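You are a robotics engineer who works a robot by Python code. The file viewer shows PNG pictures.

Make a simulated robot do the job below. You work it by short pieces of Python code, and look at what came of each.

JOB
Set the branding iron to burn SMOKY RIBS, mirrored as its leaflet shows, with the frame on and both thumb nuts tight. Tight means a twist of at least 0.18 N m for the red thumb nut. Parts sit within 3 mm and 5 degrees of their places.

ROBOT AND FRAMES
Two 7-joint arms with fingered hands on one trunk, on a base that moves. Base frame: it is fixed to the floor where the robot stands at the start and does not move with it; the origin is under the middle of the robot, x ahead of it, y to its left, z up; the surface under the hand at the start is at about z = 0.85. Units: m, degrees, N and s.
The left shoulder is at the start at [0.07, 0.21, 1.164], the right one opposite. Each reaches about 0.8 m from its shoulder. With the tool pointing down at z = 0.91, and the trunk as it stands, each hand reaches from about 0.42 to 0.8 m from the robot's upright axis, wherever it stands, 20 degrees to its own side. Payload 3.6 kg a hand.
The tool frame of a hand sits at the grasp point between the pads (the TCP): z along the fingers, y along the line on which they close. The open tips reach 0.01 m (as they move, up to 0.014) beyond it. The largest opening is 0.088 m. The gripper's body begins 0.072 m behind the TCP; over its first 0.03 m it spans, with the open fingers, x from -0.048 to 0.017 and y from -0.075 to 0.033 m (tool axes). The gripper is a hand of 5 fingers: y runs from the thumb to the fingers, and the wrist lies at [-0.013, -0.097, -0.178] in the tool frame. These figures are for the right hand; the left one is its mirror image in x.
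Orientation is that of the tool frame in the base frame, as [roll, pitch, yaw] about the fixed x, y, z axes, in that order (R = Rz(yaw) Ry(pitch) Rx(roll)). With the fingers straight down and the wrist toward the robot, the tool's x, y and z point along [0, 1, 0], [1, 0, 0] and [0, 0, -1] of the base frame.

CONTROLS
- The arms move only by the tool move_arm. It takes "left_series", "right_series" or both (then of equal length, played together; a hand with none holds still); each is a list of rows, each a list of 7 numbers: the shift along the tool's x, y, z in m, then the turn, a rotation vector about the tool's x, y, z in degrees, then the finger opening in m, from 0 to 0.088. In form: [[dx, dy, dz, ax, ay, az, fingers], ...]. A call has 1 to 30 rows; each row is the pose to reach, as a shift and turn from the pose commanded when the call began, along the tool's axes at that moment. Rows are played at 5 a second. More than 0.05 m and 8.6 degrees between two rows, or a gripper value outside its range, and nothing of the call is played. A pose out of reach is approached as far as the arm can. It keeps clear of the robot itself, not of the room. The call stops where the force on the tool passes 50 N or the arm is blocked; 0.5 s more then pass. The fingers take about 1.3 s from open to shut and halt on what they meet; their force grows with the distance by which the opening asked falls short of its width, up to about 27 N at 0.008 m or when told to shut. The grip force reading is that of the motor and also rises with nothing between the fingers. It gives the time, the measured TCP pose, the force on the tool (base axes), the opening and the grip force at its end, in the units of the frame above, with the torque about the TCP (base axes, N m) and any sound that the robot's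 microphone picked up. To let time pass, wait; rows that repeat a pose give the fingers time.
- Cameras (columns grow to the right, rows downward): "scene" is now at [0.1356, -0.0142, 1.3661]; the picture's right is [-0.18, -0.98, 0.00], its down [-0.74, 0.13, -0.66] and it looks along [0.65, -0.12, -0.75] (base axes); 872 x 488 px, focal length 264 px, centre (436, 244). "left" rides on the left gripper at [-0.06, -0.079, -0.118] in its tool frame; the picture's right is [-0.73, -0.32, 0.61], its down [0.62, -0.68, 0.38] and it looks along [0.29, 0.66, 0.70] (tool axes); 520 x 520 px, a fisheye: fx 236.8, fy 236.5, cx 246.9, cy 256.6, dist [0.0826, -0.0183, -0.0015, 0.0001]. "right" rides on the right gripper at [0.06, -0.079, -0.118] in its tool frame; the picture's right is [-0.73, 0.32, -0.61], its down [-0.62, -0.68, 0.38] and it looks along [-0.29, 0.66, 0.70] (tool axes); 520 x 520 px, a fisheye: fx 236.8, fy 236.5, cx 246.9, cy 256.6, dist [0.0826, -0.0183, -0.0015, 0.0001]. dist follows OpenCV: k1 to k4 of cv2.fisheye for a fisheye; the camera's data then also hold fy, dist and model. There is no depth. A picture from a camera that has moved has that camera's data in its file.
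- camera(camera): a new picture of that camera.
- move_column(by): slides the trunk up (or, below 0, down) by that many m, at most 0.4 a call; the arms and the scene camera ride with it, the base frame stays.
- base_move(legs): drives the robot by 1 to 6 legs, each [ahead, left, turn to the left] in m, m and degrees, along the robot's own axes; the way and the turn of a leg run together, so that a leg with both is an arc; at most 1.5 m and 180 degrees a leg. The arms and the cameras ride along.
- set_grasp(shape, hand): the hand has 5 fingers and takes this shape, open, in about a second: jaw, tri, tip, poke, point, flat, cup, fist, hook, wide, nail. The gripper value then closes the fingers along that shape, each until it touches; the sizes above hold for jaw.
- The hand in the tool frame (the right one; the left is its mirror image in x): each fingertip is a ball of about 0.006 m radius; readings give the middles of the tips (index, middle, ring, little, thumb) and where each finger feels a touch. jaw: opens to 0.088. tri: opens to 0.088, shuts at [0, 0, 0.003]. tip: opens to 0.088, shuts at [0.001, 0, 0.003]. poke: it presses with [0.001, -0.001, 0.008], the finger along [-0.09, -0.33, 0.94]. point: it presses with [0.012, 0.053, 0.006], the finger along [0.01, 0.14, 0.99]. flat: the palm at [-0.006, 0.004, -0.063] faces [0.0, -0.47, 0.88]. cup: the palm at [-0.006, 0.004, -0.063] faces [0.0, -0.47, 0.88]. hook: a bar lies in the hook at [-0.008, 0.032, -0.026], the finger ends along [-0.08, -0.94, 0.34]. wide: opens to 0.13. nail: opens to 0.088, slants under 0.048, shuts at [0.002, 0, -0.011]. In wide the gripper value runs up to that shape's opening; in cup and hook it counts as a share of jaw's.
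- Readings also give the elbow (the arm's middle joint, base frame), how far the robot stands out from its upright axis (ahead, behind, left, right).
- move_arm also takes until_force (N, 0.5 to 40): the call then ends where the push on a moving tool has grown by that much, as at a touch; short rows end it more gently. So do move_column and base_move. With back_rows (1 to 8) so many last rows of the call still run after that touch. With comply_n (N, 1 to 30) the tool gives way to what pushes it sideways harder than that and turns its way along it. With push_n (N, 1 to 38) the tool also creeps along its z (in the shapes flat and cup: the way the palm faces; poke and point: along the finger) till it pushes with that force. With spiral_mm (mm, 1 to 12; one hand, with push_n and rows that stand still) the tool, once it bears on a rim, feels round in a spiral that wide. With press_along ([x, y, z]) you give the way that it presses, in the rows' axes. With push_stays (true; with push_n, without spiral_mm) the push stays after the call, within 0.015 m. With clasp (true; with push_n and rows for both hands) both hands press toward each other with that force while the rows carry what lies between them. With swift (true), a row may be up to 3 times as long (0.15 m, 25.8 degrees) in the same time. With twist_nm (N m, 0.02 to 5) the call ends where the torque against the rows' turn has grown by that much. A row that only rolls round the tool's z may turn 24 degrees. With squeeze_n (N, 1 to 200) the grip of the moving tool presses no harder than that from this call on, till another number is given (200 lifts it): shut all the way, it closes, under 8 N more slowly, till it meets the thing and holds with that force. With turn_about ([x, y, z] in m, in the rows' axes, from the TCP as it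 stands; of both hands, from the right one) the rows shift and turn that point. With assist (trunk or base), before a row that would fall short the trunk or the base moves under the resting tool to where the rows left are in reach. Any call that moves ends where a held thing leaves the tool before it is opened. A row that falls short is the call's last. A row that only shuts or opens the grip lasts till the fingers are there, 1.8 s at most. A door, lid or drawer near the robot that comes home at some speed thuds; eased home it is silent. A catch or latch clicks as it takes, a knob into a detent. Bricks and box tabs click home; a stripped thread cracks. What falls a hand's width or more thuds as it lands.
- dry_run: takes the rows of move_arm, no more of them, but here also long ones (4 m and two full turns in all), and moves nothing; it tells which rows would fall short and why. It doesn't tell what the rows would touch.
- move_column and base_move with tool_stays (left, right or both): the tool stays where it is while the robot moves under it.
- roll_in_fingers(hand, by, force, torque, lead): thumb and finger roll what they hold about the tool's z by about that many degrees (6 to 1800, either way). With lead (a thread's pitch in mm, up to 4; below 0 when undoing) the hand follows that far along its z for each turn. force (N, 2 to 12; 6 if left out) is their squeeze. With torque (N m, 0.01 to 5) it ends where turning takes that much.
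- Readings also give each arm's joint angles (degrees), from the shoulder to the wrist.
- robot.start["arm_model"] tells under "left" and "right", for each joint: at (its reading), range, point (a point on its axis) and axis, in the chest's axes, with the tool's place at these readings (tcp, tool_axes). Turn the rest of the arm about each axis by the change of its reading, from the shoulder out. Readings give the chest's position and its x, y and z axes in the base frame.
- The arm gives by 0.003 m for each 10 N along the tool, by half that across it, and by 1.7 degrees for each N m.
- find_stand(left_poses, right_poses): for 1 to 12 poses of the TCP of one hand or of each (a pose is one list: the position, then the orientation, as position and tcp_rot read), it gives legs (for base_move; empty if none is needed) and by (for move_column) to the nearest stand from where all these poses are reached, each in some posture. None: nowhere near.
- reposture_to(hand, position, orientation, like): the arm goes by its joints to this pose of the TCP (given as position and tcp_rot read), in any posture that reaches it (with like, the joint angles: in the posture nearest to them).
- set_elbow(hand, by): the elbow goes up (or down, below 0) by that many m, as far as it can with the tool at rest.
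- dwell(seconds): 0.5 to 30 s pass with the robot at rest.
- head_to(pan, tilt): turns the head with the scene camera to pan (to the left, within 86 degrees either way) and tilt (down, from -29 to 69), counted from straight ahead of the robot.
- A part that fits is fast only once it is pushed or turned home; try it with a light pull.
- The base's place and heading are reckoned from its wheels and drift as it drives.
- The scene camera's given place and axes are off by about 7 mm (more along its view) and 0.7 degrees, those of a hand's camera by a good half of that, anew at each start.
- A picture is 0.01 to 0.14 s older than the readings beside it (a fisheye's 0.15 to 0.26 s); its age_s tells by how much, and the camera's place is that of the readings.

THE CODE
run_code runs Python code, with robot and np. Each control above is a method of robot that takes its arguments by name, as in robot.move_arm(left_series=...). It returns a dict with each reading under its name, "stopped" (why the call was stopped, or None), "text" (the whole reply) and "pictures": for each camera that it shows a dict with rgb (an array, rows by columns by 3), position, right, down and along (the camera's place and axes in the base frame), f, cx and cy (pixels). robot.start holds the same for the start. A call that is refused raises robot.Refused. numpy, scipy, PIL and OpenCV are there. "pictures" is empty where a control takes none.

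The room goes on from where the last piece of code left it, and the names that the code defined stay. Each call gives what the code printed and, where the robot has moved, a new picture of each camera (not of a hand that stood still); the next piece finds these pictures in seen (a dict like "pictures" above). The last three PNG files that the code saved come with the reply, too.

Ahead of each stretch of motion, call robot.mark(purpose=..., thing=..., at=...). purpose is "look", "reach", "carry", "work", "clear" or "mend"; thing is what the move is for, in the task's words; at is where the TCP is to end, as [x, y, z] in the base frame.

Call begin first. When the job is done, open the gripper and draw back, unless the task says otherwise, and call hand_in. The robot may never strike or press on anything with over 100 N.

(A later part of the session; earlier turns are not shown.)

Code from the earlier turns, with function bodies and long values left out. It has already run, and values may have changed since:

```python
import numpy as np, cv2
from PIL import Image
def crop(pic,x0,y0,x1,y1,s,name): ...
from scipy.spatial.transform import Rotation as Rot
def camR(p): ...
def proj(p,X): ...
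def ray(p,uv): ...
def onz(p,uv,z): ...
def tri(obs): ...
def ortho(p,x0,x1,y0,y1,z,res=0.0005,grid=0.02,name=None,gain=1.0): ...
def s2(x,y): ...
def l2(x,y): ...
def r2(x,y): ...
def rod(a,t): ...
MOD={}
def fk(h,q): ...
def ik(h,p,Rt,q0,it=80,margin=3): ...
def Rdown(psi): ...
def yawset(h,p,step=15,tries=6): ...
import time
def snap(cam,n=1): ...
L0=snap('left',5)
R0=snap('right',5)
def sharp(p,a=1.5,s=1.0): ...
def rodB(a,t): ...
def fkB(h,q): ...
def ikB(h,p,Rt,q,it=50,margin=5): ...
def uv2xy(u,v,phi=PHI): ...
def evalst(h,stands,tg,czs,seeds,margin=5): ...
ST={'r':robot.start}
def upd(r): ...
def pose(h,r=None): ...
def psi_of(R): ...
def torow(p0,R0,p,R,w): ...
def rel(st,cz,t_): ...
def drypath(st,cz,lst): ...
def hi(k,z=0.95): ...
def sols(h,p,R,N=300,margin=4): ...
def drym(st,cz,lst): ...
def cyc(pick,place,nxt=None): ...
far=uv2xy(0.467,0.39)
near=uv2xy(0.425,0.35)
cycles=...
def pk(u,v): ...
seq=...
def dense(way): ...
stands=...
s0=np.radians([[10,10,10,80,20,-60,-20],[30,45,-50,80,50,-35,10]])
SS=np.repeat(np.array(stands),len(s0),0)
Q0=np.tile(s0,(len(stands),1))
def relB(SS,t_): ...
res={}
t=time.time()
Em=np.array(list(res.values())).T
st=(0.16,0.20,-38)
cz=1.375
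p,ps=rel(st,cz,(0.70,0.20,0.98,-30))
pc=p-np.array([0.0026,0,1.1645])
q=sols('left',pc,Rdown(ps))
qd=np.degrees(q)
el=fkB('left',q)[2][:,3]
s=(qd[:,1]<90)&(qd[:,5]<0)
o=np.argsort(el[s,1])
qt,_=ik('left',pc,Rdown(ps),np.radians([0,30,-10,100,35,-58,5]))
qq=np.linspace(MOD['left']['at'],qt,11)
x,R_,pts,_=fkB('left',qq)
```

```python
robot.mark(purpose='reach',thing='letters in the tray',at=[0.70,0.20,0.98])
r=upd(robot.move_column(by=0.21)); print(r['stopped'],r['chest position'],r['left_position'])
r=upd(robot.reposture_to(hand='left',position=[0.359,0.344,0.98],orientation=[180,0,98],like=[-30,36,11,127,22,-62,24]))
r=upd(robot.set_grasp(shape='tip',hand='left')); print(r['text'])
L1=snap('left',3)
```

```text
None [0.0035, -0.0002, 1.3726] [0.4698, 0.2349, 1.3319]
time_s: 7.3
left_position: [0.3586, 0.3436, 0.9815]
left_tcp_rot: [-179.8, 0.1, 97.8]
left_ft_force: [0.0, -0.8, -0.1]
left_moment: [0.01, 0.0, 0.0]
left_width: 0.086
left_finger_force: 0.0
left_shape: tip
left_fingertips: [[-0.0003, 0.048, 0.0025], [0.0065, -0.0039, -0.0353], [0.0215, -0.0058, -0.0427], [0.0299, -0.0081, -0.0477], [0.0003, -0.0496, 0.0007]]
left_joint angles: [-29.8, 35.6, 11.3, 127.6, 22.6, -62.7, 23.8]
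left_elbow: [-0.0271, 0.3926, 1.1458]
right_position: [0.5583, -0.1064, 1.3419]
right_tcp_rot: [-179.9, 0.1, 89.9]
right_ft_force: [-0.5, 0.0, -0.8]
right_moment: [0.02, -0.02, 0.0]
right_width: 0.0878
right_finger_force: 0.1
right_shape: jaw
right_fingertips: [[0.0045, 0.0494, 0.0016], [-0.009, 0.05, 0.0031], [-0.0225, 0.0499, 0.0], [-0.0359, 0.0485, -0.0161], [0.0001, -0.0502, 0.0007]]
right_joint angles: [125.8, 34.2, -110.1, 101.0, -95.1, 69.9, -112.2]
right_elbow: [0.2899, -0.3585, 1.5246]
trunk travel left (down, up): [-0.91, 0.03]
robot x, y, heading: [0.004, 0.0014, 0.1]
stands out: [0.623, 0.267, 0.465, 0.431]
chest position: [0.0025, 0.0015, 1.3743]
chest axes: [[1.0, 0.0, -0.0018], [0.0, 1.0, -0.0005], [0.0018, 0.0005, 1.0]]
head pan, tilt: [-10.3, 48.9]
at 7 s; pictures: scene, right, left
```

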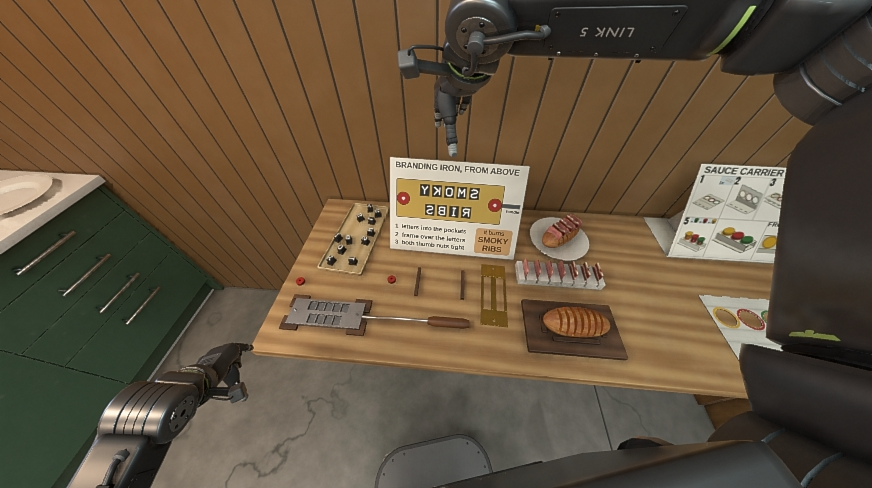

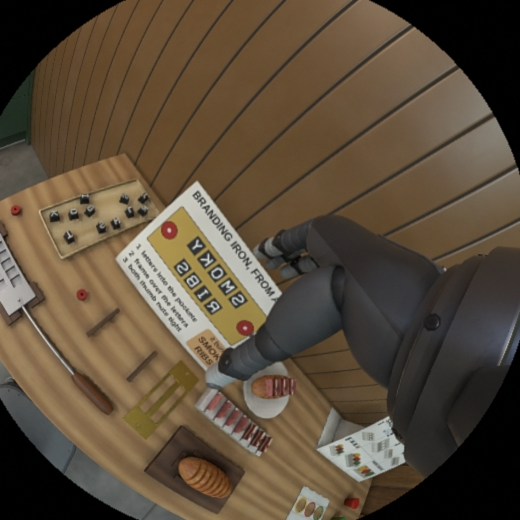

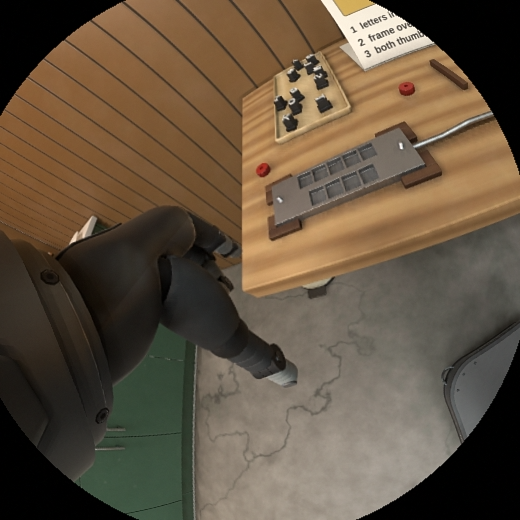

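```python
def dryl(st,cz,lst):
    p0,R0=pose('left'); rows=[]
    for t_ in lst:
        p,ps=rel(st,cz,t_); p[2]+=0.21; rows.append(torow(p0,R0,p,Rdown(ps),0.04))
    t=robot.dry_run(left_series=rows)['text'].split('\n')[0]
    return t.replace('left hand would fall short','SHORT').replace('(1 is at the shoulder)','').replace('with assist the robot looks for a place from which the rows are in reach','')
for st in [(0.16,0.20,-38),(0.16,0.12,-38),(0.17,0.15,-28),(0.16,0.28,-40)]:
    print(st)
    for k,a,b in seq: print('  ',k,dryl(st,1.375,cyc(a,b)))
```

```text
(0.16, 0.2, -38)
   K every row is in reach
   S1 every row is in reach
   M every row is in reach
   O every row is in reach
   B every row is in reach
   R every row is in reach
   I every row is in reach
   S2 every row is in reach
   Y every row is in reach
(0.16, 0.12, -38)
   K every row is in reach
   S1 every row is in reach
   M every row is in reach
   O every row is in reach
   B every row is in reach
   R every row is in reach
   I every row is in reach
   S2 every row is in reach
   Y SHORT: row 9 (row 9: the arm can't take that pose from this posture; short by 0.054 m and 39.0 degrees; another posture of the arm reaches the last pose; )
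(0.17, 0.15, -28)
   K every row is in reach
   S1 every row is in reach
   M every row is in reach
   O every row is in reach
   B every row is in reach
   R every row is in reach
   I every row is in reach
   S2 every row is in reach
   Y every row is in reach
(0.16, 0.28, -40)
   K every row is in reach
   S1 every row is in reach
   M every row is in reach
   O every row is in reach
   B every row is in reach
   R every row is in reach
   I every row is in reach
   S2 every row is in reach
   Y every row is in reach
at 7 s; pictures: scene
```

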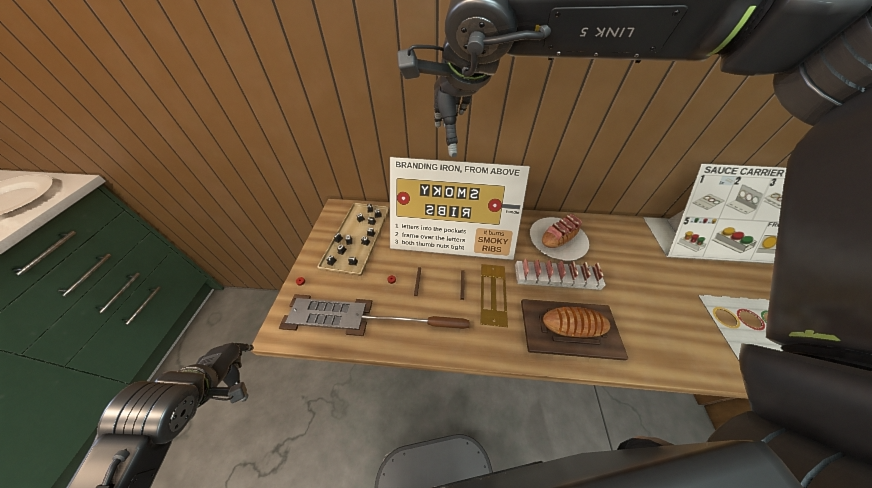

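```python
st=(0.165,0.19,-35)
d=uv2xy(st[0],st[1])-np.array([0.004,0.0014]); th=np.radians(st[2])
V=np.array([[np.sin(th),-(1-np.cos(th))],[1-np.cos(th),np.sin(th)]])/th
al=np.linalg.solve(V,d); print(d,al)
robot.mark(purpose='reach',thing='letters in the tray',at=[0.70,0.21,0.98])
r=upd(robot.base_move(legs=[[float(al[0]),float(al[1]),float(st[2])]])); print(r['text'])
robot.mark(purpose='look',thing='letters and the branding iron',at=list(r['left_position']))
r=upd(robot.head_to(pan=22,tilt=58))
L2=snap('left',3); S2_=snap('scene',3)
crop(L2,0,0,520,520,2,'a.png')
```

```text
[0.207  0.1358] [0.159  0.1947]
time_s: 9.5
left_position: [0.6953, 0.2074, 0.9819]
left_tcp_rot: [-179.9, 0.1, 62.3]
left_ft_force: [0.7, 0.5, -0.1]
left_moment: [0.01, 0.02, 0.03]
left_width: 0.086
left_finger_force: 0.0
left_shape: tip
left_fingertips: [[-0.0003, 0.048, 0.0025], [0.0084, -0.0049, -0.0387], [0.0206, -0.0052, -0.0455], [0.0303, -0.0069, -0.0518], [0.0003, -0.0496, 0.0007]]
left_joint angles: [-30.1, 35.6, 11.5, 127.8, 22.7, -62.7, 23.7]
left_elbow: [0.4084, 0.4721, 1.1484]
right_position: [0.5959, -0.2749, 1.3427]
right_tcp_rot: [-180.0, 0.0, 54.4]
right_ft_force: [-0.4, 0.5, 0.4]
right_moment: [0.05, -0.01, -0.02]
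right_width: 0.0878
right_finger_force: 0.1
right_shape: jaw
right_fingertips: [[0.0045, 0.0494, 0.0016], [-0.009, 0.05, 0.0031], [-0.0225, 0.0499, 0.0], [-0.0359, 0.0485, -0.0161], [0.0001, -0.0502, 0.0007]]
right_joint angles: [125.9, 34.3, -110.1, 101.1, -95.1, 69.9, -112.1]
right_elbow: [0.2329, -0.3269, 1.524]
trunk travel left (down, up): [-0.91, 0.03]
robot x, y, heading: [0.208, 0.1312, -35.3]
stands out: [0.62, 0.267, 0.464, 0.433]
chest position: [0.204, 0.1342, 1.3744]
chest axes: [[0.8146, -0.5801, -0.0004], [0.5801, 0.8146, 0.0006], [0.0, -0.0007, 1.0]]
head pan, tilt: [-10.3, 48.9]
at 11 s; pictures: scene, right, left, a.png
```

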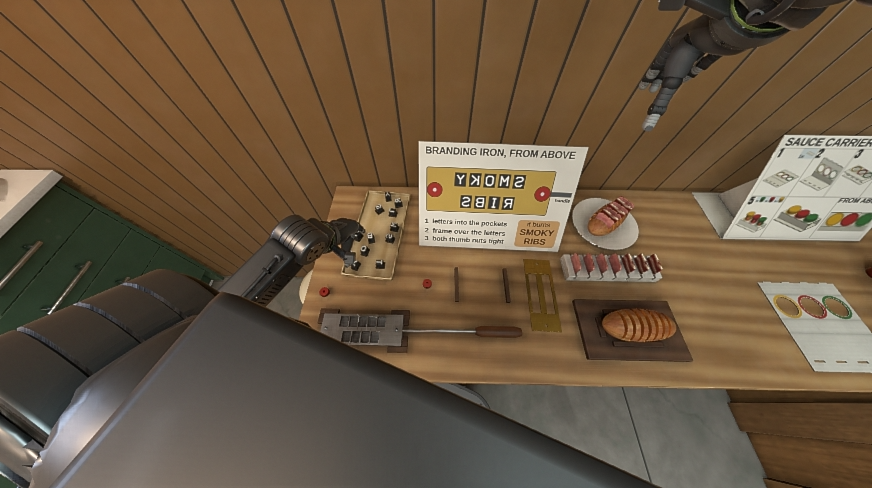

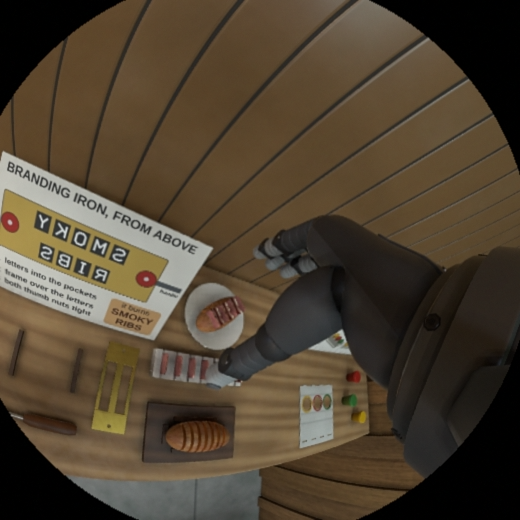

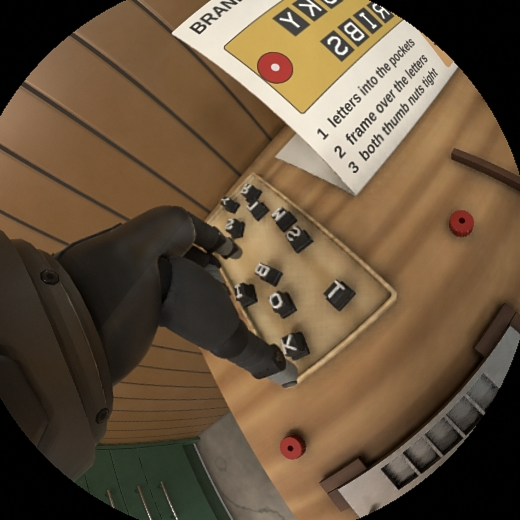

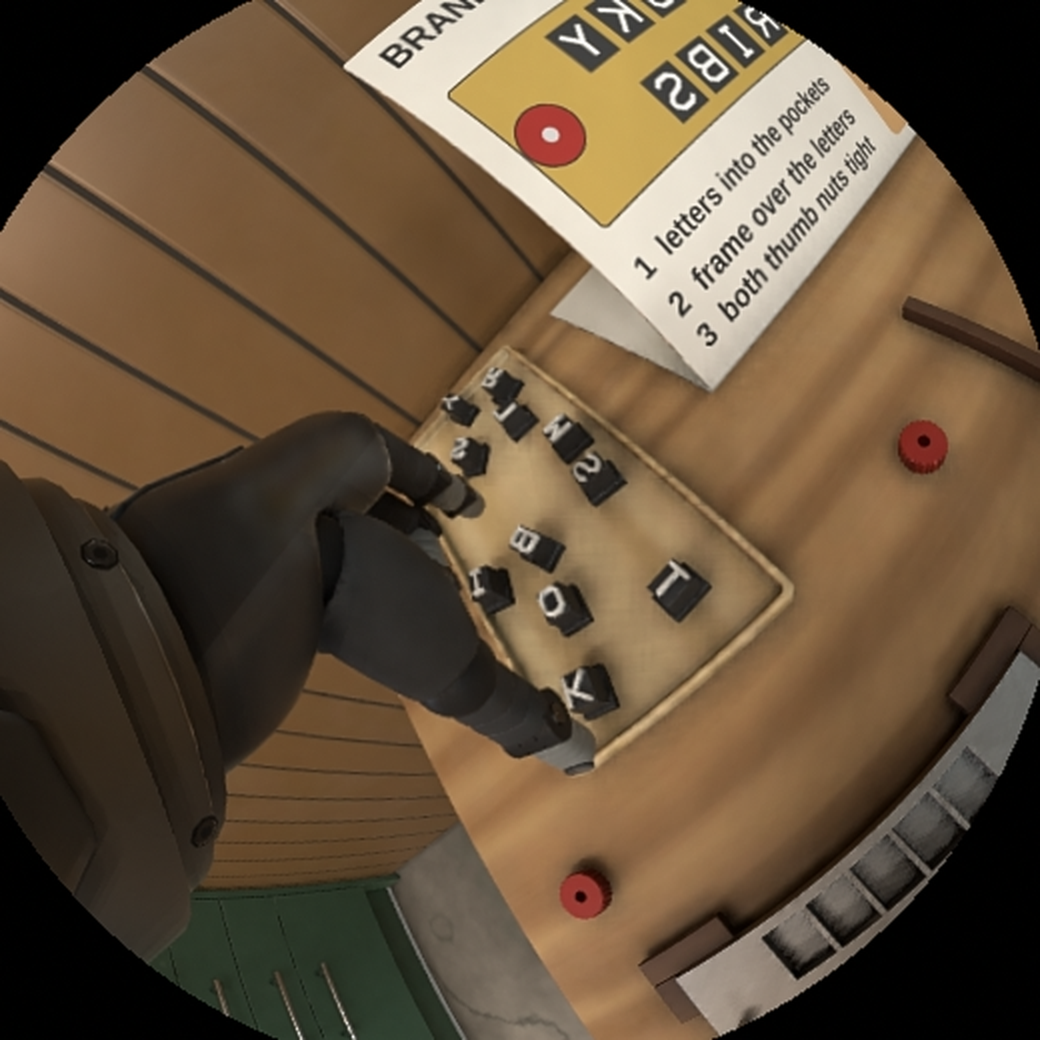

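```python
ortho(L2,0.66,0.97,0.03,0.28,0.878,0.00025,0.02,'a.png',gain=1.3)
def cropg(pic,x0,y0,x1,y1,s,name,gain=1.0,gamma=1.0,step=10,pts=None):
    M=np.array([[1/s,0,x0],[0,1/s,y0]],np.float32)
    im=cv2.warpAffine(pic['rgb'],M,((x1-x0)*s,(y1-y0)*s),flags=cv2.INTER_CUBIC|cv2.WARP_INVERSE_MAP)
    im=(np.clip((im/255.*gain),0,1)**gamma*255).astype(np.uint8).copy()
    for x in range(-(-x0//step)*step,x1,step):
        cv2.putText(im,str(x),((x-x0)*s-10,10),0,0.35,(0,255,255),1)
        for y in range(-(-y0//step)*step,y1,step): cv2.circle(im,((x-x0)*s,(y-y0)*s),1,(0,255,255),-1)
    for y in range(-(-y0//step)*step,y1,step): cv2.putText(im,str(y),(0,(y-y0)*s+4),0,0.35,(0,255,255),1)
    if pts is not None:
        for u,v in pts: cv2.drawMarker(im,(int(round((u-x0)*s)),int(round((v-y0)*s))),(255,0,255),cv2.MARKER_CROSS,9,1)
    if name: Image.fromarray(im).save(name)
    return im
cropg(L2,220,240,370,370,8,'b.png',gain=1.3,gamma=0.7)
cropg(L1,250,110,450,250,7,'c.png');
```

```text
at 11 s; pictures: a.png, b.png, c.png
```

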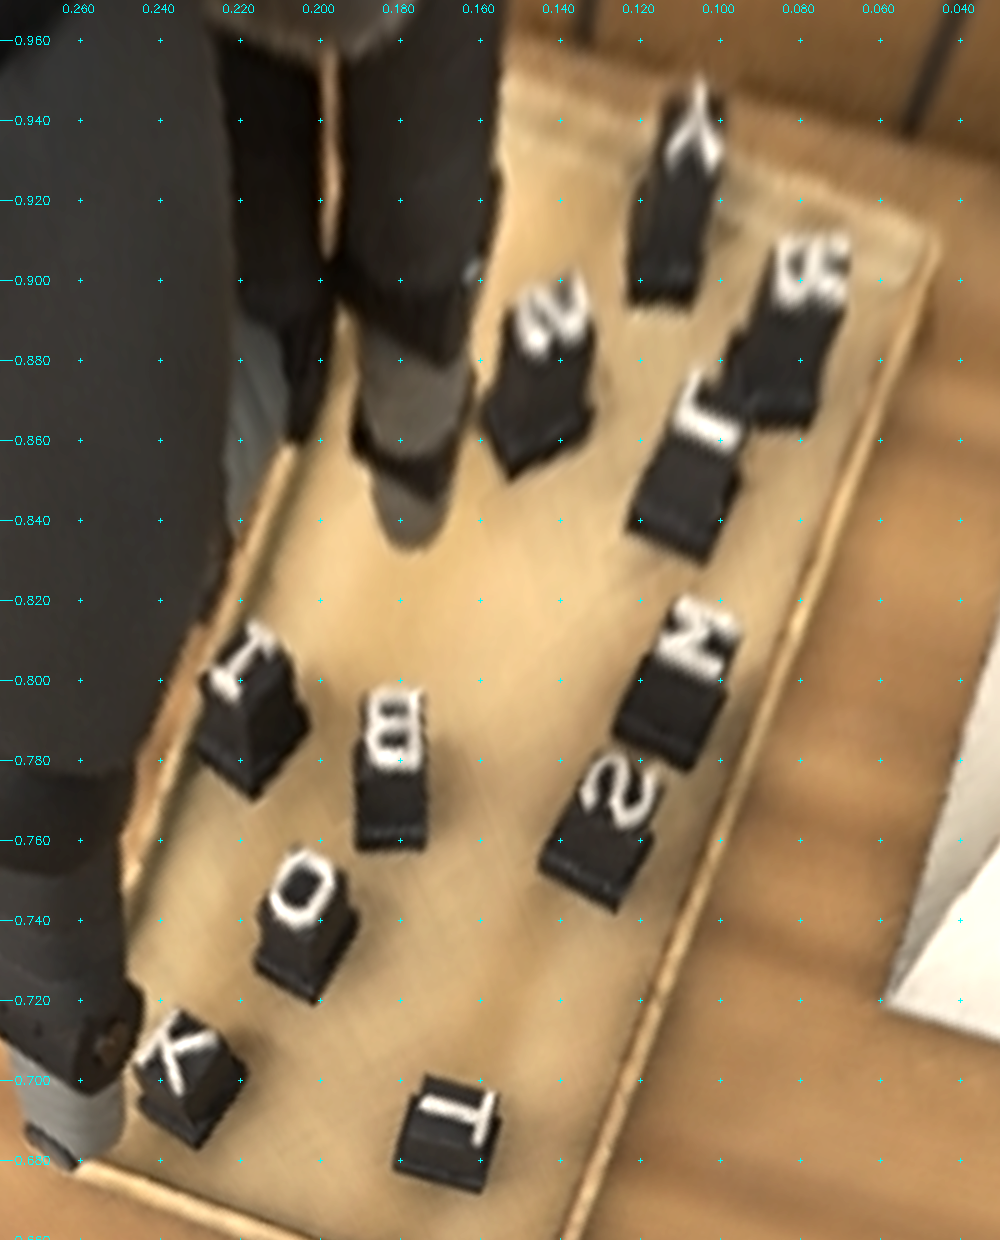

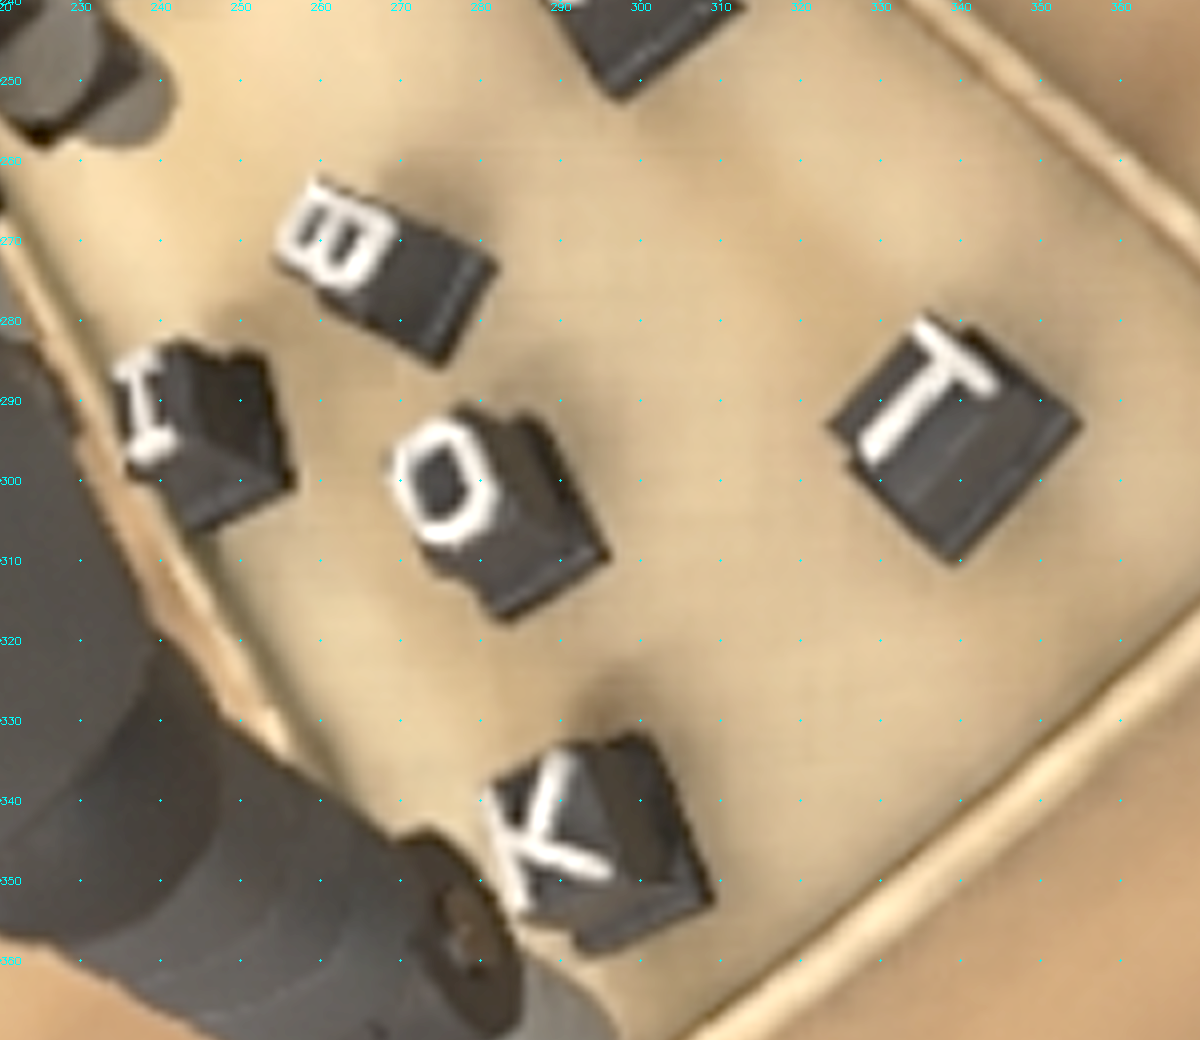

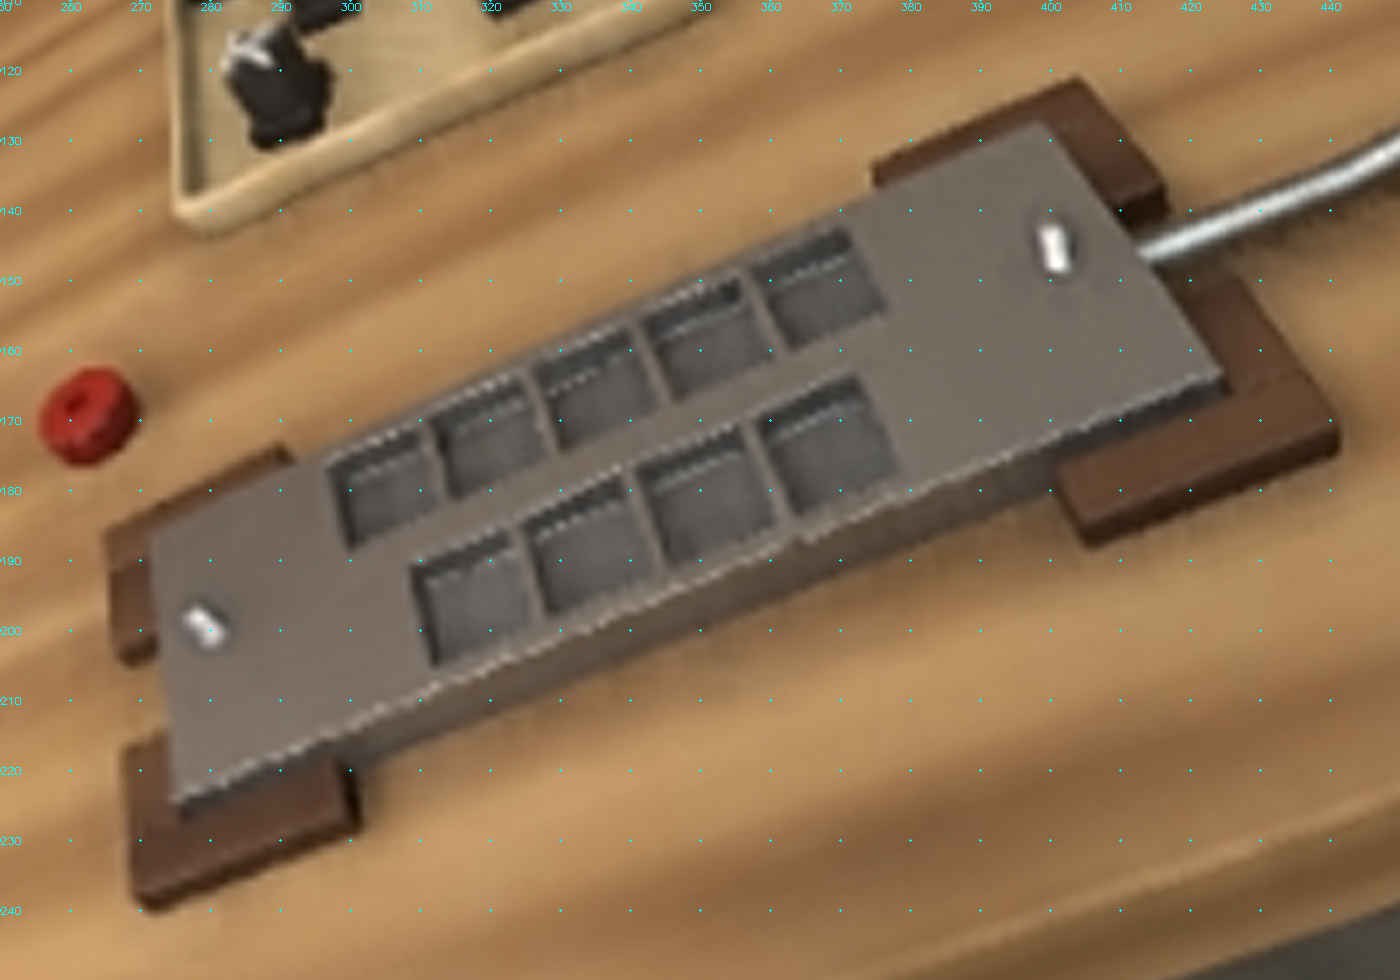

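```python
from scipy.optimize import minimize
GL={'K':[[(-1,-1),(-1,1)],[(1,1),(-1,0),(1,-1)]],
'O':[[(-.45,1),(.45,1),(1,.58),(1,-.58),(.45,-1),(-.45,-1),(-1,-.58),(-1,.58),(-.45,1)]],
'T':[[(-1,1),(1,1)],[(0,1),(0,-1)]],
'I':[[(-.6,1),(.6,1)],[(0,1),(0,-1)],[(-.6,-1),(.6,-1)]],
'M':[[(-1,-1),(-1,1),(0,-.1),(1,1),(1,-1)]],
'Y':[[(-1,1),(0,0),(1,1)],[(0,0),(0,-1)]],
'L':[[(-1,1),(-1,-1),(1,-1)]],
'B':[[(-1,-1),(-1,1),(.5,1),(.9,.72),(.9,.28),(.5,0),(-1,0)],[(.5,0),(1,-.28),(1,-.72),(.5,-1),(-1,-1)]],
'R':[[(-1,-1),(-1,1),(.5,1),(1,.72),(1,.28),(.5,0),(-1,0)],[(0,0),(1,-1)]],
'S':[[(1,.7),(.5,1),(-.5,1),(-1,.7),(-1,.3),(-.5,0.04),(.5,-.04),(1,-.3),(1,-.7),(.5,-1),(-.5,-1),(-1,-.7)]]}
# letter frame: x = letter up, y = left as seen from above, z up, origin at the glyph top. mirrored glyph: glyph x -> +y
G=dict(a=0.0056,b=0.0076,sw=0.0024,gh=0.002,bw=0.007,bl=0.009,fw=0.009,fl=0.011,H=0.026,fh=0.005)
def box(x,y,z0,z1): return np.array([[sx*x,sy*y,z] for z in (z0,z1) for sx,sy in ((1,1),(1,-1),(-1,-1),(-1,1))])
def letter_parts(ch,g):
    foot=box(g['fl'],g['fw'],-g['H'],-g['H']+g['fh']); body=box(g['bl'],g['bw'],-g['H']+g['fh'],-g['gh']); st=[]
    for pl in GL[ch[0]]:
        pl=np.array(pl,float); P_=np.c_[pl[:,1]*g['b'],pl[:,0]*g['a']]
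        for a,b in zip(P_[:-1],P_[1:]):
            d=(b-a)/np.linalg.norm(b-a)*g['sw']/2; n=np.array([-d[1],d[0]]); e=d*0.7
            c=np.array([a-e+n,a-e-n,b+e-n,b+e+n]); st.append(np.r_[np.c_[c,np.zeros(4)],np.c_[c,np.full(4,-g['gh'])]])
    return foot,body,st
SSF=8
def fillhull(img,uv,win,val):
    q=((uv-np.array(win[:2])+0.5)*SSF-0.5)*16; h=cv2.convexHull(np.round(q).astype(np.int32)); cv2.fillConvexPoly(img,h,val,cv2.LINE_AA,4)
def down(m,win,sig=0.55):
    m=cv2.GaussianBlur(m.astype(np.float32)/255,(0,0),sig*SSF); return cv2.resize(m,(win[2]-win[0],win[3]-win[1]),interpolation=cv2.INTER_AREA)
def render_letter(pic,ch,R,t,win,g):
    foot,body,st=letter_parts(ch,g); sh=((win[3]-win[1])*SSF,(win[2]-win[0])*SSF)
    d=np.zeros(sh,np.uint8); w=np.zeros(sh,np.uint8); wt=np.zeros(sh,np.uint8)
    for b in (foot,body): fillhull(d,proj(pic,b@R.T+t),win,255)
    for s in st:
        uv=proj(pic,s@R.T+t); fillhull(d,uv,win,255); fillhull(w,uv,win,255); fillhull(wt,uv[:4],win,255)
    return down(d,win),down(w,win),down(wt,win)
def Rz(a): return Rot.from_euler('z',a,degrees=True).as_matrix()
def letter_win(pic,ch,R,t,g,pad=3):
    f,b,s=letter_parts(ch,g); uv=proj(pic,np.r_[f,b,np.vstack(s)]@R.T+t)
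    win=[int(uv[:,0].min())-pad,int(uv[:,1].min())-pad,int(uv[:,0].max())+pad+2,int(uv[:,1].max())+pad+2]
    return win
def letter_res(pic,ch,R,t,win,g,mask,ret=False):
    d,w,wt=render_letter(pic,ch,R,t,win,g); I=pic['rgb'][win[1]:win[3],win[0]:win[2]].astype(np.float32)
    yy,xx=np.mgrid[0:d.shape[0],0:d.shape[1]]; xx=xx/d.shape[1]-.5; yy=yy/d.shape[0]-.5
    A=np.stack([1-d,(1-d)*xx,(1-d)*yy,d-w,w-wt,wt],-1); m=mask
    co=np.linalg.solve(A[m].T@A[m]+1e-3*np.eye(6),A[m].T@I[m]); 
    if ret: return I,A@co
    return (A[m]@co-I[m]).ravel()
def letter_mask(pic,ch,R,t,win,g,others=(),excl=None):
    d,_,_=render_letter(pic,ch,R,t,win,g); m=cv2.dilate((d>0.3).astype(np.uint8),np.ones((5,5)))>0
    for c2,R2,t2 in others:
        d2,_,_=render_letter(pic,c2,R2,t2,win,g); m&=~(d2>0.03)
    if excl is not None: m&=~excl[win[1]:win[3],win[0]:win[2]]
    return m
def lm(fun,x0,steps,it=10,fs=25.):
    x=np.array(x0,float); steps=np.array(steps,float); lam=1e-3
    cost=lambda r: np.sum(np.sqrt(1+(r/fs)**2))
    r=fun(x); c=cost(r)
    for k in range(it):
        J=np.array([(fun(x+np.eye(len(x))[i]*steps[i])-fun(x-np.eye(len(x))[i]*steps[i]))/2 for i in range(len(x))]).T
        W=1/np.sqrt(1+(r/fs)**2); Hh=J.T@(J*W[:,None]); gr=J.T@(r*W); ok=False
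        for _ in range(5):
            dx=-np.linalg.solve(Hh+lam*np.diag(np.diag(Hh))+1e-9*np.eye(len(x)),gr); r2_=fun(x+dx*steps); c2=cost(r2_)
            if c2<c: x=x+dx*steps; r=r2_; c=c2; lam/=3; ok=True; break
            lam=lam*8+1e-2
        if not ok or np.abs(dx).max()<0.03: break
    return x,np.sqrt(np.mean(r**2))
LET={'K':[0.707,0.235,0.878,143],'O':[0.748,0.2045,0.878,-33],'I':[0.805,0.219,0.878,-35],'B':[0.788,0.181,0.878,0],'S1':[0.773,0.125,0.878,66],'M':[0.811,0.105,0.878,65],'S2':[0.891,0.142,0.878,-62],'R':[0.903,0.077,0.878,88],'Y':[0.938,0.106,0.878,178],'L':[0.867,0.103,0.878,65],'T':[0.692,0.165,0.878,-104]}
names=['O','B','T','S1']; keys=['a','b','sw','bw','bl','fw','fl','H','fh']
W_={k:letter_win(L2,k,Rz(LET[k][3]),np.array(LET[k][:3]),G,5) for k in names}
M_={k:letter_mask(L2,k,Rz(LET[k][3]),np.array(LET[k][:3]),W_[k],G,[(j,Rz(LET[j][3]),np.array(LET[j][:3])) for j in LET if j!=k]) for k in names}
def f(x):
    g=dict(G); g.update(zip(keys,x[:len(keys)])); out=[]
    for i,k in enumerate(names):
        a=x[len(keys)+3*i:][:3]; out.append(letter_res(L2,k,Rz(a[2]),np.array([a[0],a[1],0.878]),W_[k],g,M_[k]))
    return np.concatenate(out)
x0=[G[k] for k in keys]+sum([[LET[k][0],LET[k][1],LET[k][3]] for k in names],[])
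t=time.time(); x,rms=lm(f,x0,[2e-4]*len(keys)+[2e-4,2e-4,1]*len(names),it=12); print(time.time()-t,rms,dict(zip(keys,(x[:len(keys)]*1000).round(2))),x[len(keys):].reshape(-1,3))
g=dict(G); g.update(zip(keys,x[:len(keys)])); tl=[]
for i,k in enumerate(names):
    a=x[len(keys)+3*i:][:3]; I,Mo=letter_res(L2,k,Rz(a[2]),np.array([a[0],a[1],0.878]),W_[k],g,M_[k],True)
    tl.append(np.vstack([cv2.resize(np.clip(z,0,255).astype(np.uint8),(320,320),interpolation=cv2.INTER_CUBIC) for z in (I,Mo)]))
Image.fromarray(np.hstack(tl)).save('a.png')
```

```text
11.039185285568237 11.914352644389584 {'a': np.float64(5.45), 'b': np.float64(7.57), 'sw': np.float64(2.43), 'bw': np.float64(7.5), 'bl': np.float64(9.82), 'fw': np.float64(10.01), 'fl': np.float64(13.1), 'H': np.float64(25.8), 'fh': np.float64(6.11)} [[   0.7487    0.2048  -29.4642]
 [   0.7892    0.1818    1.8953]
 [   0.6929    0.1664 -105.2482]
 [   0.7733    0.1251   62.6349]]
at 11 s; pictures: a.png
```

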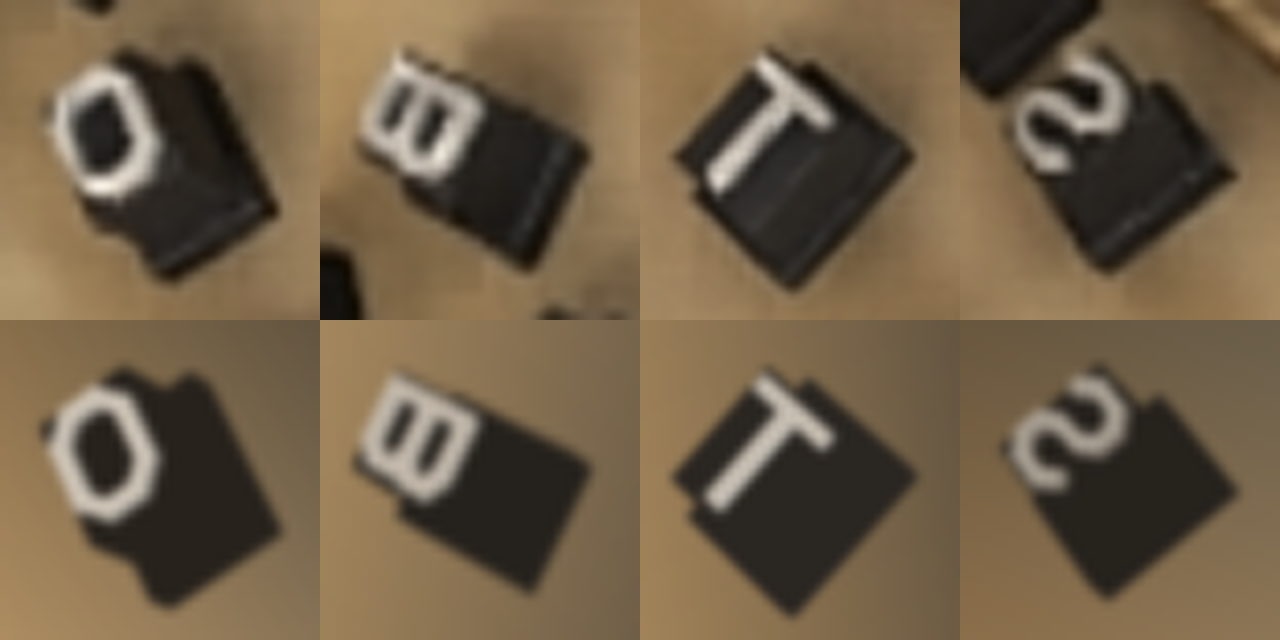

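```python
G.update(a=0.00545,b=0.0076,sw=0.0024,bw=0.0075,bl=0.0099,fw=0.010,fl=0.013,H=0.026,fh=0.006)
def fit_letter(pic,k,x0,others=None,excl=None,g=None,it=8):
    g=g or G; x0=np.array(x0,float)
    oth=[(j,Rz(v[3]),np.array(v[:3])) for j,v in (others or {}).items() if j!=k and np.linalg.norm(np.array(v[:2])-x0[:2])<0.07]
    for rep in range(2):
        win=letter_win(pic,k,Rz(x0[3]),x0[:3],g,5); m=letter_mask(pic,k,Rz(x0[3]),x0[:3],win,g,oth,excl)
        x,rms=lm(lambda a:letter_res(pic,k,Rz(a[2]),np.array([a[0],a[1],x0[2]]),win,g,m),x0[[0,1,3]],[3e-4,3e-4,1.5],it=it)
        x0=np.array([x[0],x[1],x0[2],x[2]])
    I,Mo=letter_res(pic,k,Rz(x0[3]),x0[:3],win,g,m,True); Mo[~m]*=0.6
    return x0,rms,np.vstack([cv2.resize(np.clip(z,0,255).astype(np.uint8),(200,200),interpolation=cv2.INTER_CUBIC) for z in (I,Mo)])
ex=np.zeros((520,520),np.uint8); cv2.fillPoly(ex,[np.array([(200,260),(228,283),(236,305),(250,327),(272,342),(280,350),(286,359),(300,366),(300,390),(200,390)])],1); ex=ex>0
tl=[]; F2={}
for k in LET:
    x,rms,im=fit_letter(L2,k,LET[k],LET,ex); F2[k]=x; tl.append(im); print(k,x,round(rms,1))
tl.append(tl[0]*0); Image.fromarray(np.vstack([np.hstack(tl[:6]),np.hstack(tl[6:])])).save('a.png')

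CMD={}
def smooth_path(way,w,vmax=0.04,amax=8.0,ease=True):
    # way: list of [x,y,z,psi]; corner-rounded, eased
    way=np.array(way,float)
    from scipy.interpolate import PchipInterpolator
    seg=np.maximum(np.linalg.norm(np.diff(way[:,:3],axis=0),axis=1)/vmax,np.abs(np.diff(way[:,3]))/amax); seg=np.maximum(seg,0.6)
    s=np.r_[0,np.cumsum(seg)]; f=PchipInterpolator(s,way); wf=PchipInterpolator(s,w)
    ss=np.linspace(0,s[-1],600); D=f(ss); c=np.r_[0,np.cumsum(np.maximum(np.linalg.norm(np.diff(D[:,:3],axis=0),axis=1)/vmax,np.abs(np.diff(D[:,3]))/amax)+1e-6)]
    T=c[-1]
    if ease and T>2.5:
        n=int(np.ceil(T+1.2)); inc=np.ones(n); inc[0]=0.5; inc[-1]=0.3; 
    else:
        n=max(1,int(np.ceil(T))); inc=np.ones(n)
    cc=np.cumsum(inc)/inc.sum()*T; sp=np.interp(cc,c,ss)
    return f(sp),wf(sp)
def cur(h):
    p,R=pose(h); return np.r_[p,psi_of(R)]
def rows_for(h,way,w,vmax=0.04,amax=8.0,tilt=None):
    p0,R0=pose(h); c=cur(h); way=[list(map(float,x)) for x in way]
    c[3]+=360*np.round((PSI.get(h,c[3])-c[3])/360)
    w0=WID.get(h,ST['r'][h+'_width']); w=[w0]+(list(w) if np.ndim(w) else [w]*len(way))
    D,Wd=smooth_path([c]+way,w,vmax,amax)
    return [torow(p0,R0,d[:3],Rdown(d[3]),np.clip(x,0,0.088)) for d,x in zip(D,Wd)],D,Wd
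PSI={}; WID={}
def go(h,way,w,vmax=0.04,amax=8.0,check=True,hold=0,**kw):
    rows,D,Wd=rows_for(h,way,w,vmax,amax); rows+= [rows[-1]]*hold
    assert len(rows)<=30,len(rows)
    if check:
        t=robot.dry_run(**{h+'_series':rows})['text'].split('\n')[0]
        if 'every row is in reach' not in t: raise RuntimeError(t)
    r=upd(robot.move_arm(**{h+'_series':rows},**kw)); PSI[h]=D[-1,3]; WID[h]=float(Wd[-1]); c=cur(h)
    print(h,'rows',len(rows),'stop',r['stopped'],'pos',c[:3],'rot',r[h+'_tcp_rot'],'err mm',((c[:3]-D[-1,:3])*1000).round(1),'w',r[h+'_width'],'grip',r[h+'_finger_force'],'F',r[h+'_ft_force'])
    return r
k=F2['K']; robot.mark(purpose='reach',thing='letter K',at=[float(k[0]),float(k[1]),0.872])
r=go('left',[[k[0],k[1],0.905,k[3]-180]],0.036); print(r['text'])
L3=snap('left',3); cropg(L3,180,200,420,440,4,'b.png',gain=1.3,gamma=0.7);
```

```text
K [  0.7076   0.2358   0.878  144.8942] 23.6
O [  0.7487   0.2048   0.878  -29.4888] 11.9
I [  0.8059   0.2194   0.878  -39.0739] 18.1
B [0.7892 0.1818 0.878  1.7894] 14.5
S1 [ 0.7734  0.1251  0.878  62.6385] 11.4
M [ 0.8115  0.1051  0.878  65.3697] 10.9
S2 [  0.8935   0.1415   0.878  -61.724 ] 17.4
R [ 0.9036  0.0766  0.878  86.5063] 10.1
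Y [  0.9412   0.1055   0.878  175.5339] 10.7
L [ 0.8693  0.1008  0.878  65.6583] 27.5
T [   0.6929    0.1663    0.878  -105.1709] 8.9
left rows 3 stop None pos [0.7086 0.2386 0.9054] rot [179.8, 0.2, 55.1] err mm [1.  2.8 0.4] w 0.0395 grip 3.9 F [0.4, 0.2, 0.2]
time_s: 12.0
left_position: [0.7086, 0.2386, 0.9054]
left_tcp_rot: [179.8, 0.2, 55.1]
left_ft_force: [0.4, 0.2, 0.2]
left_moment: [-0.05, -0.03, 0.0]
left_width: 0.0395
left_finger_force: 3.9
left_shape: tip
left_fingertips: [[0.0003, 0.0248, 0.0036], [0.0084, -0.0049, -0.0387], [0.0206, -0.0052, -0.0455], [0.0303, -0.0069, -0.0518], [0.0002, -0.0274, 0.0028]]
left_joint angles: [-32.1, 39.3, 7.7, 111.1, 30.7, -42.4, 11.8]
left_elbow: [0.4161, 0.4848, 1.1586]
right_position: [0.599, -0.2747, 1.3418]
right_tcp_rot: [-180.0, 0.1, 54.7]
right_ft_force: [0.1, 0.2, -0.1]
right_moment: [0.01, 0.01, -0.03]
right_width: 0.0878
right_finger_force: 0.1
right_shape: jaw
right_fingertips: [[0.0045, 0.0494, 0.0016], [-0.009, 0.05, 0.0031], [-0.0225, 0.0499, 0.0], [-0.0359, 0.0485, -0.0161], [0.0001, -0.0502, 0.0007]]
right_joint angles: [125.8, 34.3, -110.1, 101.0, -95.1, 69.9, -112.2]
right_elbow: [0.2348, -0.3317, 1.5241]
left joints allow a turn about the tool's z of: [30.0, -80.0]
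trunk travel left (down, up): [-0.91, 0.03]
robot x, y, heading: [0.208, 0.1312, -35.2]
stands out: [0.623, 0.267, 0.477, 0.431]
chest position: [0.2067, 0.1343, 1.3736]
chest axes: [[0.8147, -0.5799, -0.0018], [0.5799, 0.8147, -0.0007], [0.0018, -0.0005, 1.0]]
head pan, tilt: [21.9, 58.0]
at 12 s; pictures: scene, left, a.png, b.png
```

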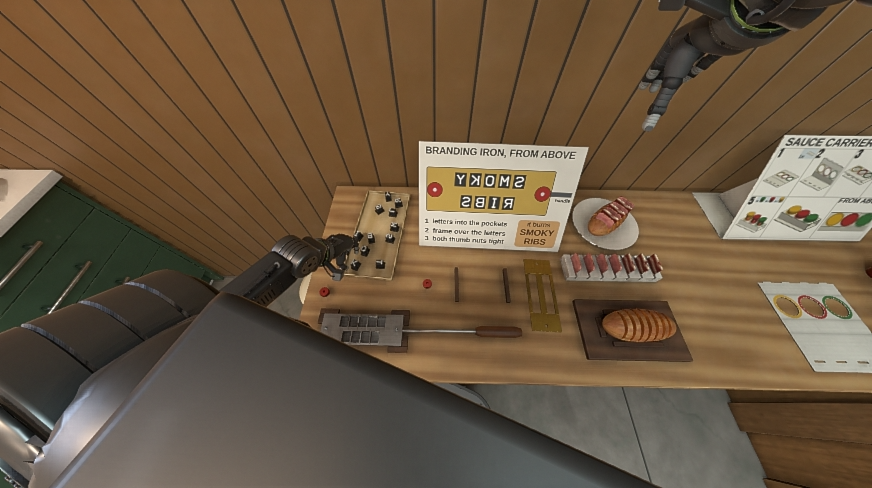

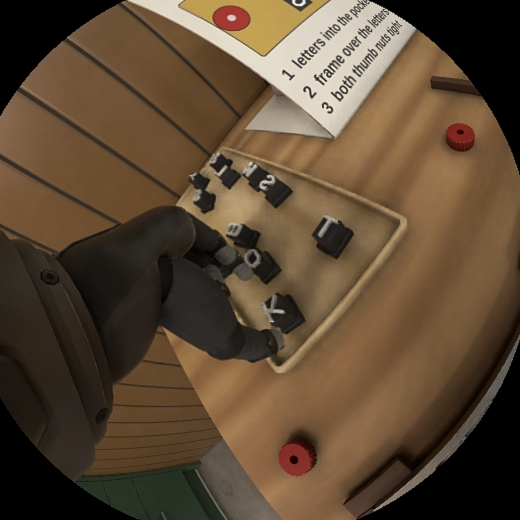

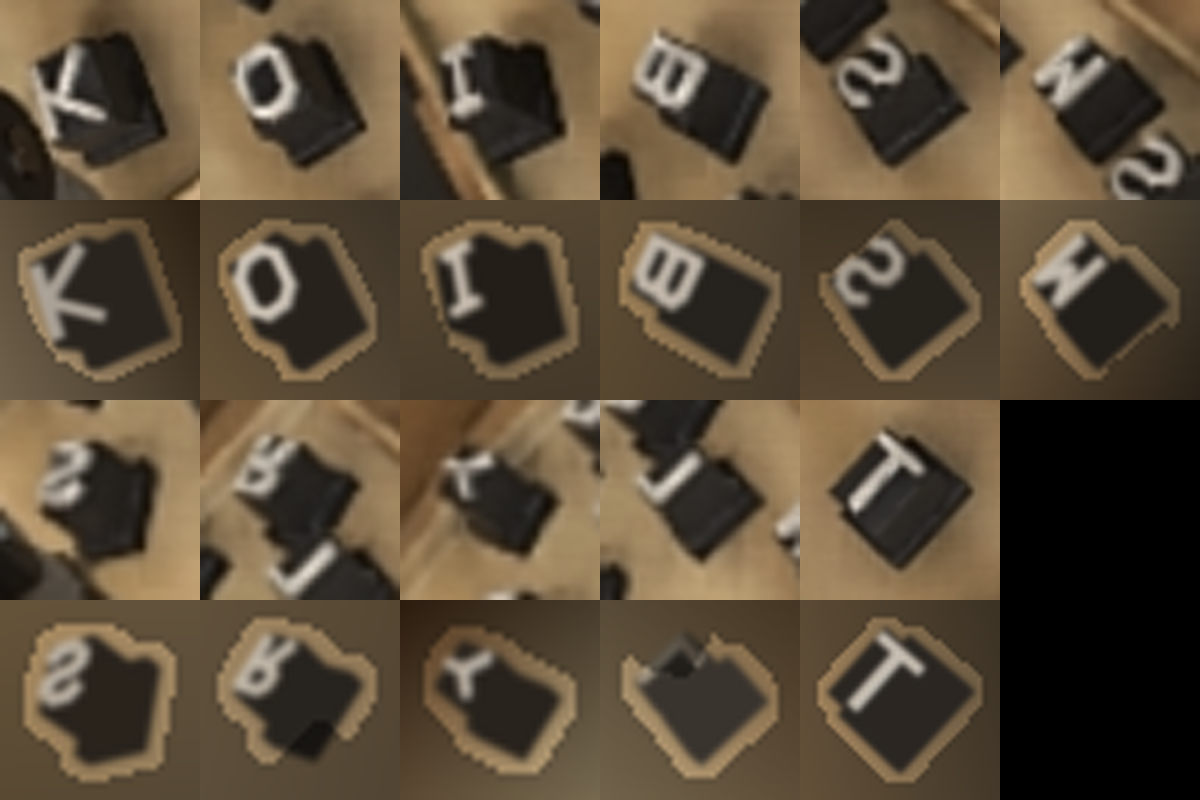

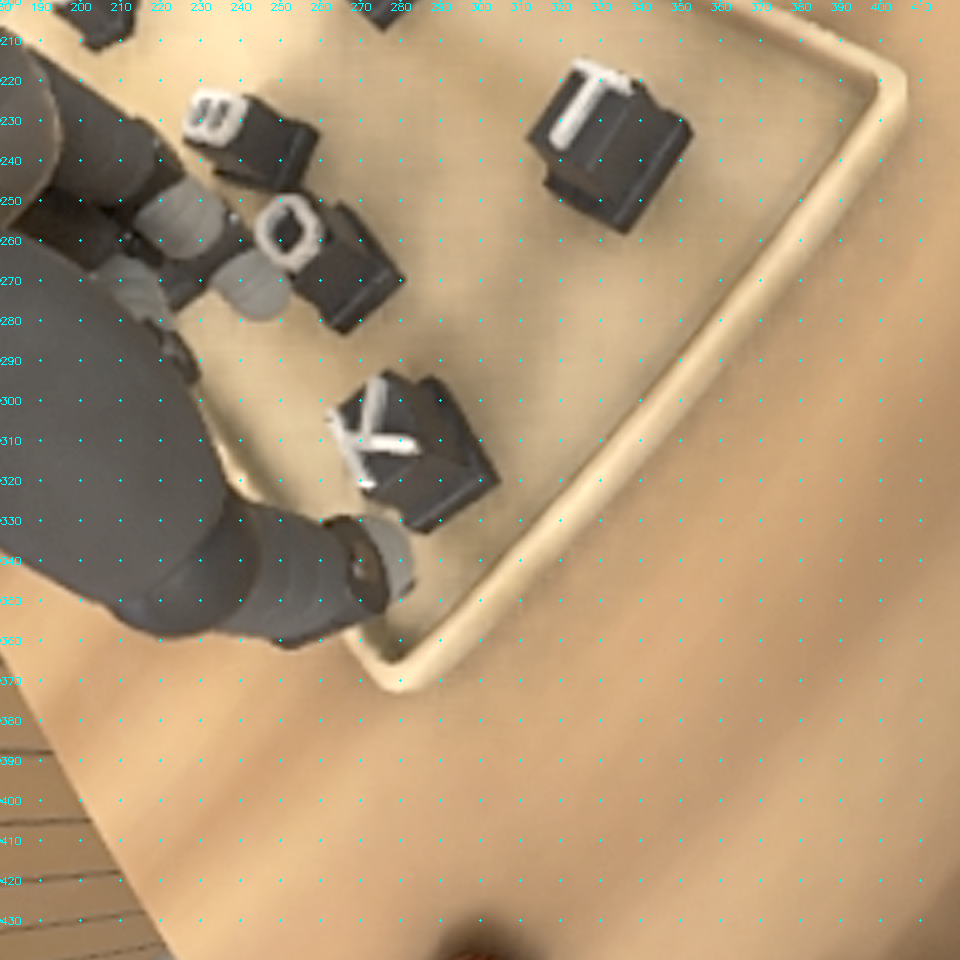

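```python
r=ST['r']; p,R=pose('left'); tips=np.array(r['left_fingertips'])
print(L3['position'],p+R@np.array([-0.06,-0.079,-0.118]),R.T@(L3['position']-p)); print(R.T@camR(L3))
uv=proj(L3,tips[[0,4]]@R.T+p); print(uv, np.linalg.norm(tips[[0,4]]-np.array([-0.06,-0.079,-0.118]),axis=1))
th=np.linspace(0,2*np.pi,24)
def circ(pic,c,rad):
    d=c-pic['position']; d/=np.linalg.norm(d); a=np.cross(d,[0,0,1.]); a/=np.linalg.norm(a); b=np.cross(d,a); return proj(pic,c+rad*(np.outer(np.cos(th),a)+np.outer(np.sin(th),b)))
cropg(L3,210,240,310,370,8,'a.png',gain=1.3,gamma=0.7,pts=np.vstack([circ(L3,t@R.T+p,0.006) for t in tips[[0,4]]]))
# leaflet plane rectification
def planeim(pic,o,ex_,ey_,nx,ny,res):
    X,Y=np.meshgrid(np.arange(nx)*res,np.arange(ny)*res); W=o+X[...,None]*ex_+Y[...,None]*ey_
    uv=proj(pic,W).astype(np.float32); return cv2.remap(pic['rgb'],uv[...,0],uv[...,1],cv2.INTER_CUBIC),uv
A=np.array([0.740,0.036,0.847]); Btop,_=tri([(L0,l2(135,150)),(R0,r2(777,23))]); print(Btop)
eyl=(A-Btop)/np.linalg.norm(A-Btop); exl=np.array([*uv2xy(0,-1),0.]); 
ims=[planeim(q,Btop-0.02*exl-0.02*eyl,exl,eyl,440,380,0.001)[0] for q in (L0,L1,L2,L3)]
Image.fromarray(np.vstack([np.hstack(ims[:2]),np.hstack(ims[2:])])).save('b.png')
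```

```text
[0.6082 0.2346 1.0229] [0.6094 0.2352 1.0233] [-0.0611 -0.0796 -0.1176]
[[-0.7245  0.6248  0.2912]
 [-0.3247 -0.682   0.6553]
 [ 0.608   0.3802  0.697 ]]
[[240.3201 274.8868]
 [266.7631 338.1791]] [0.1709 0.1445]
[ 0.8821 -0.0075  1.1108]
at 12 s; pictures: a.png, b.png
```

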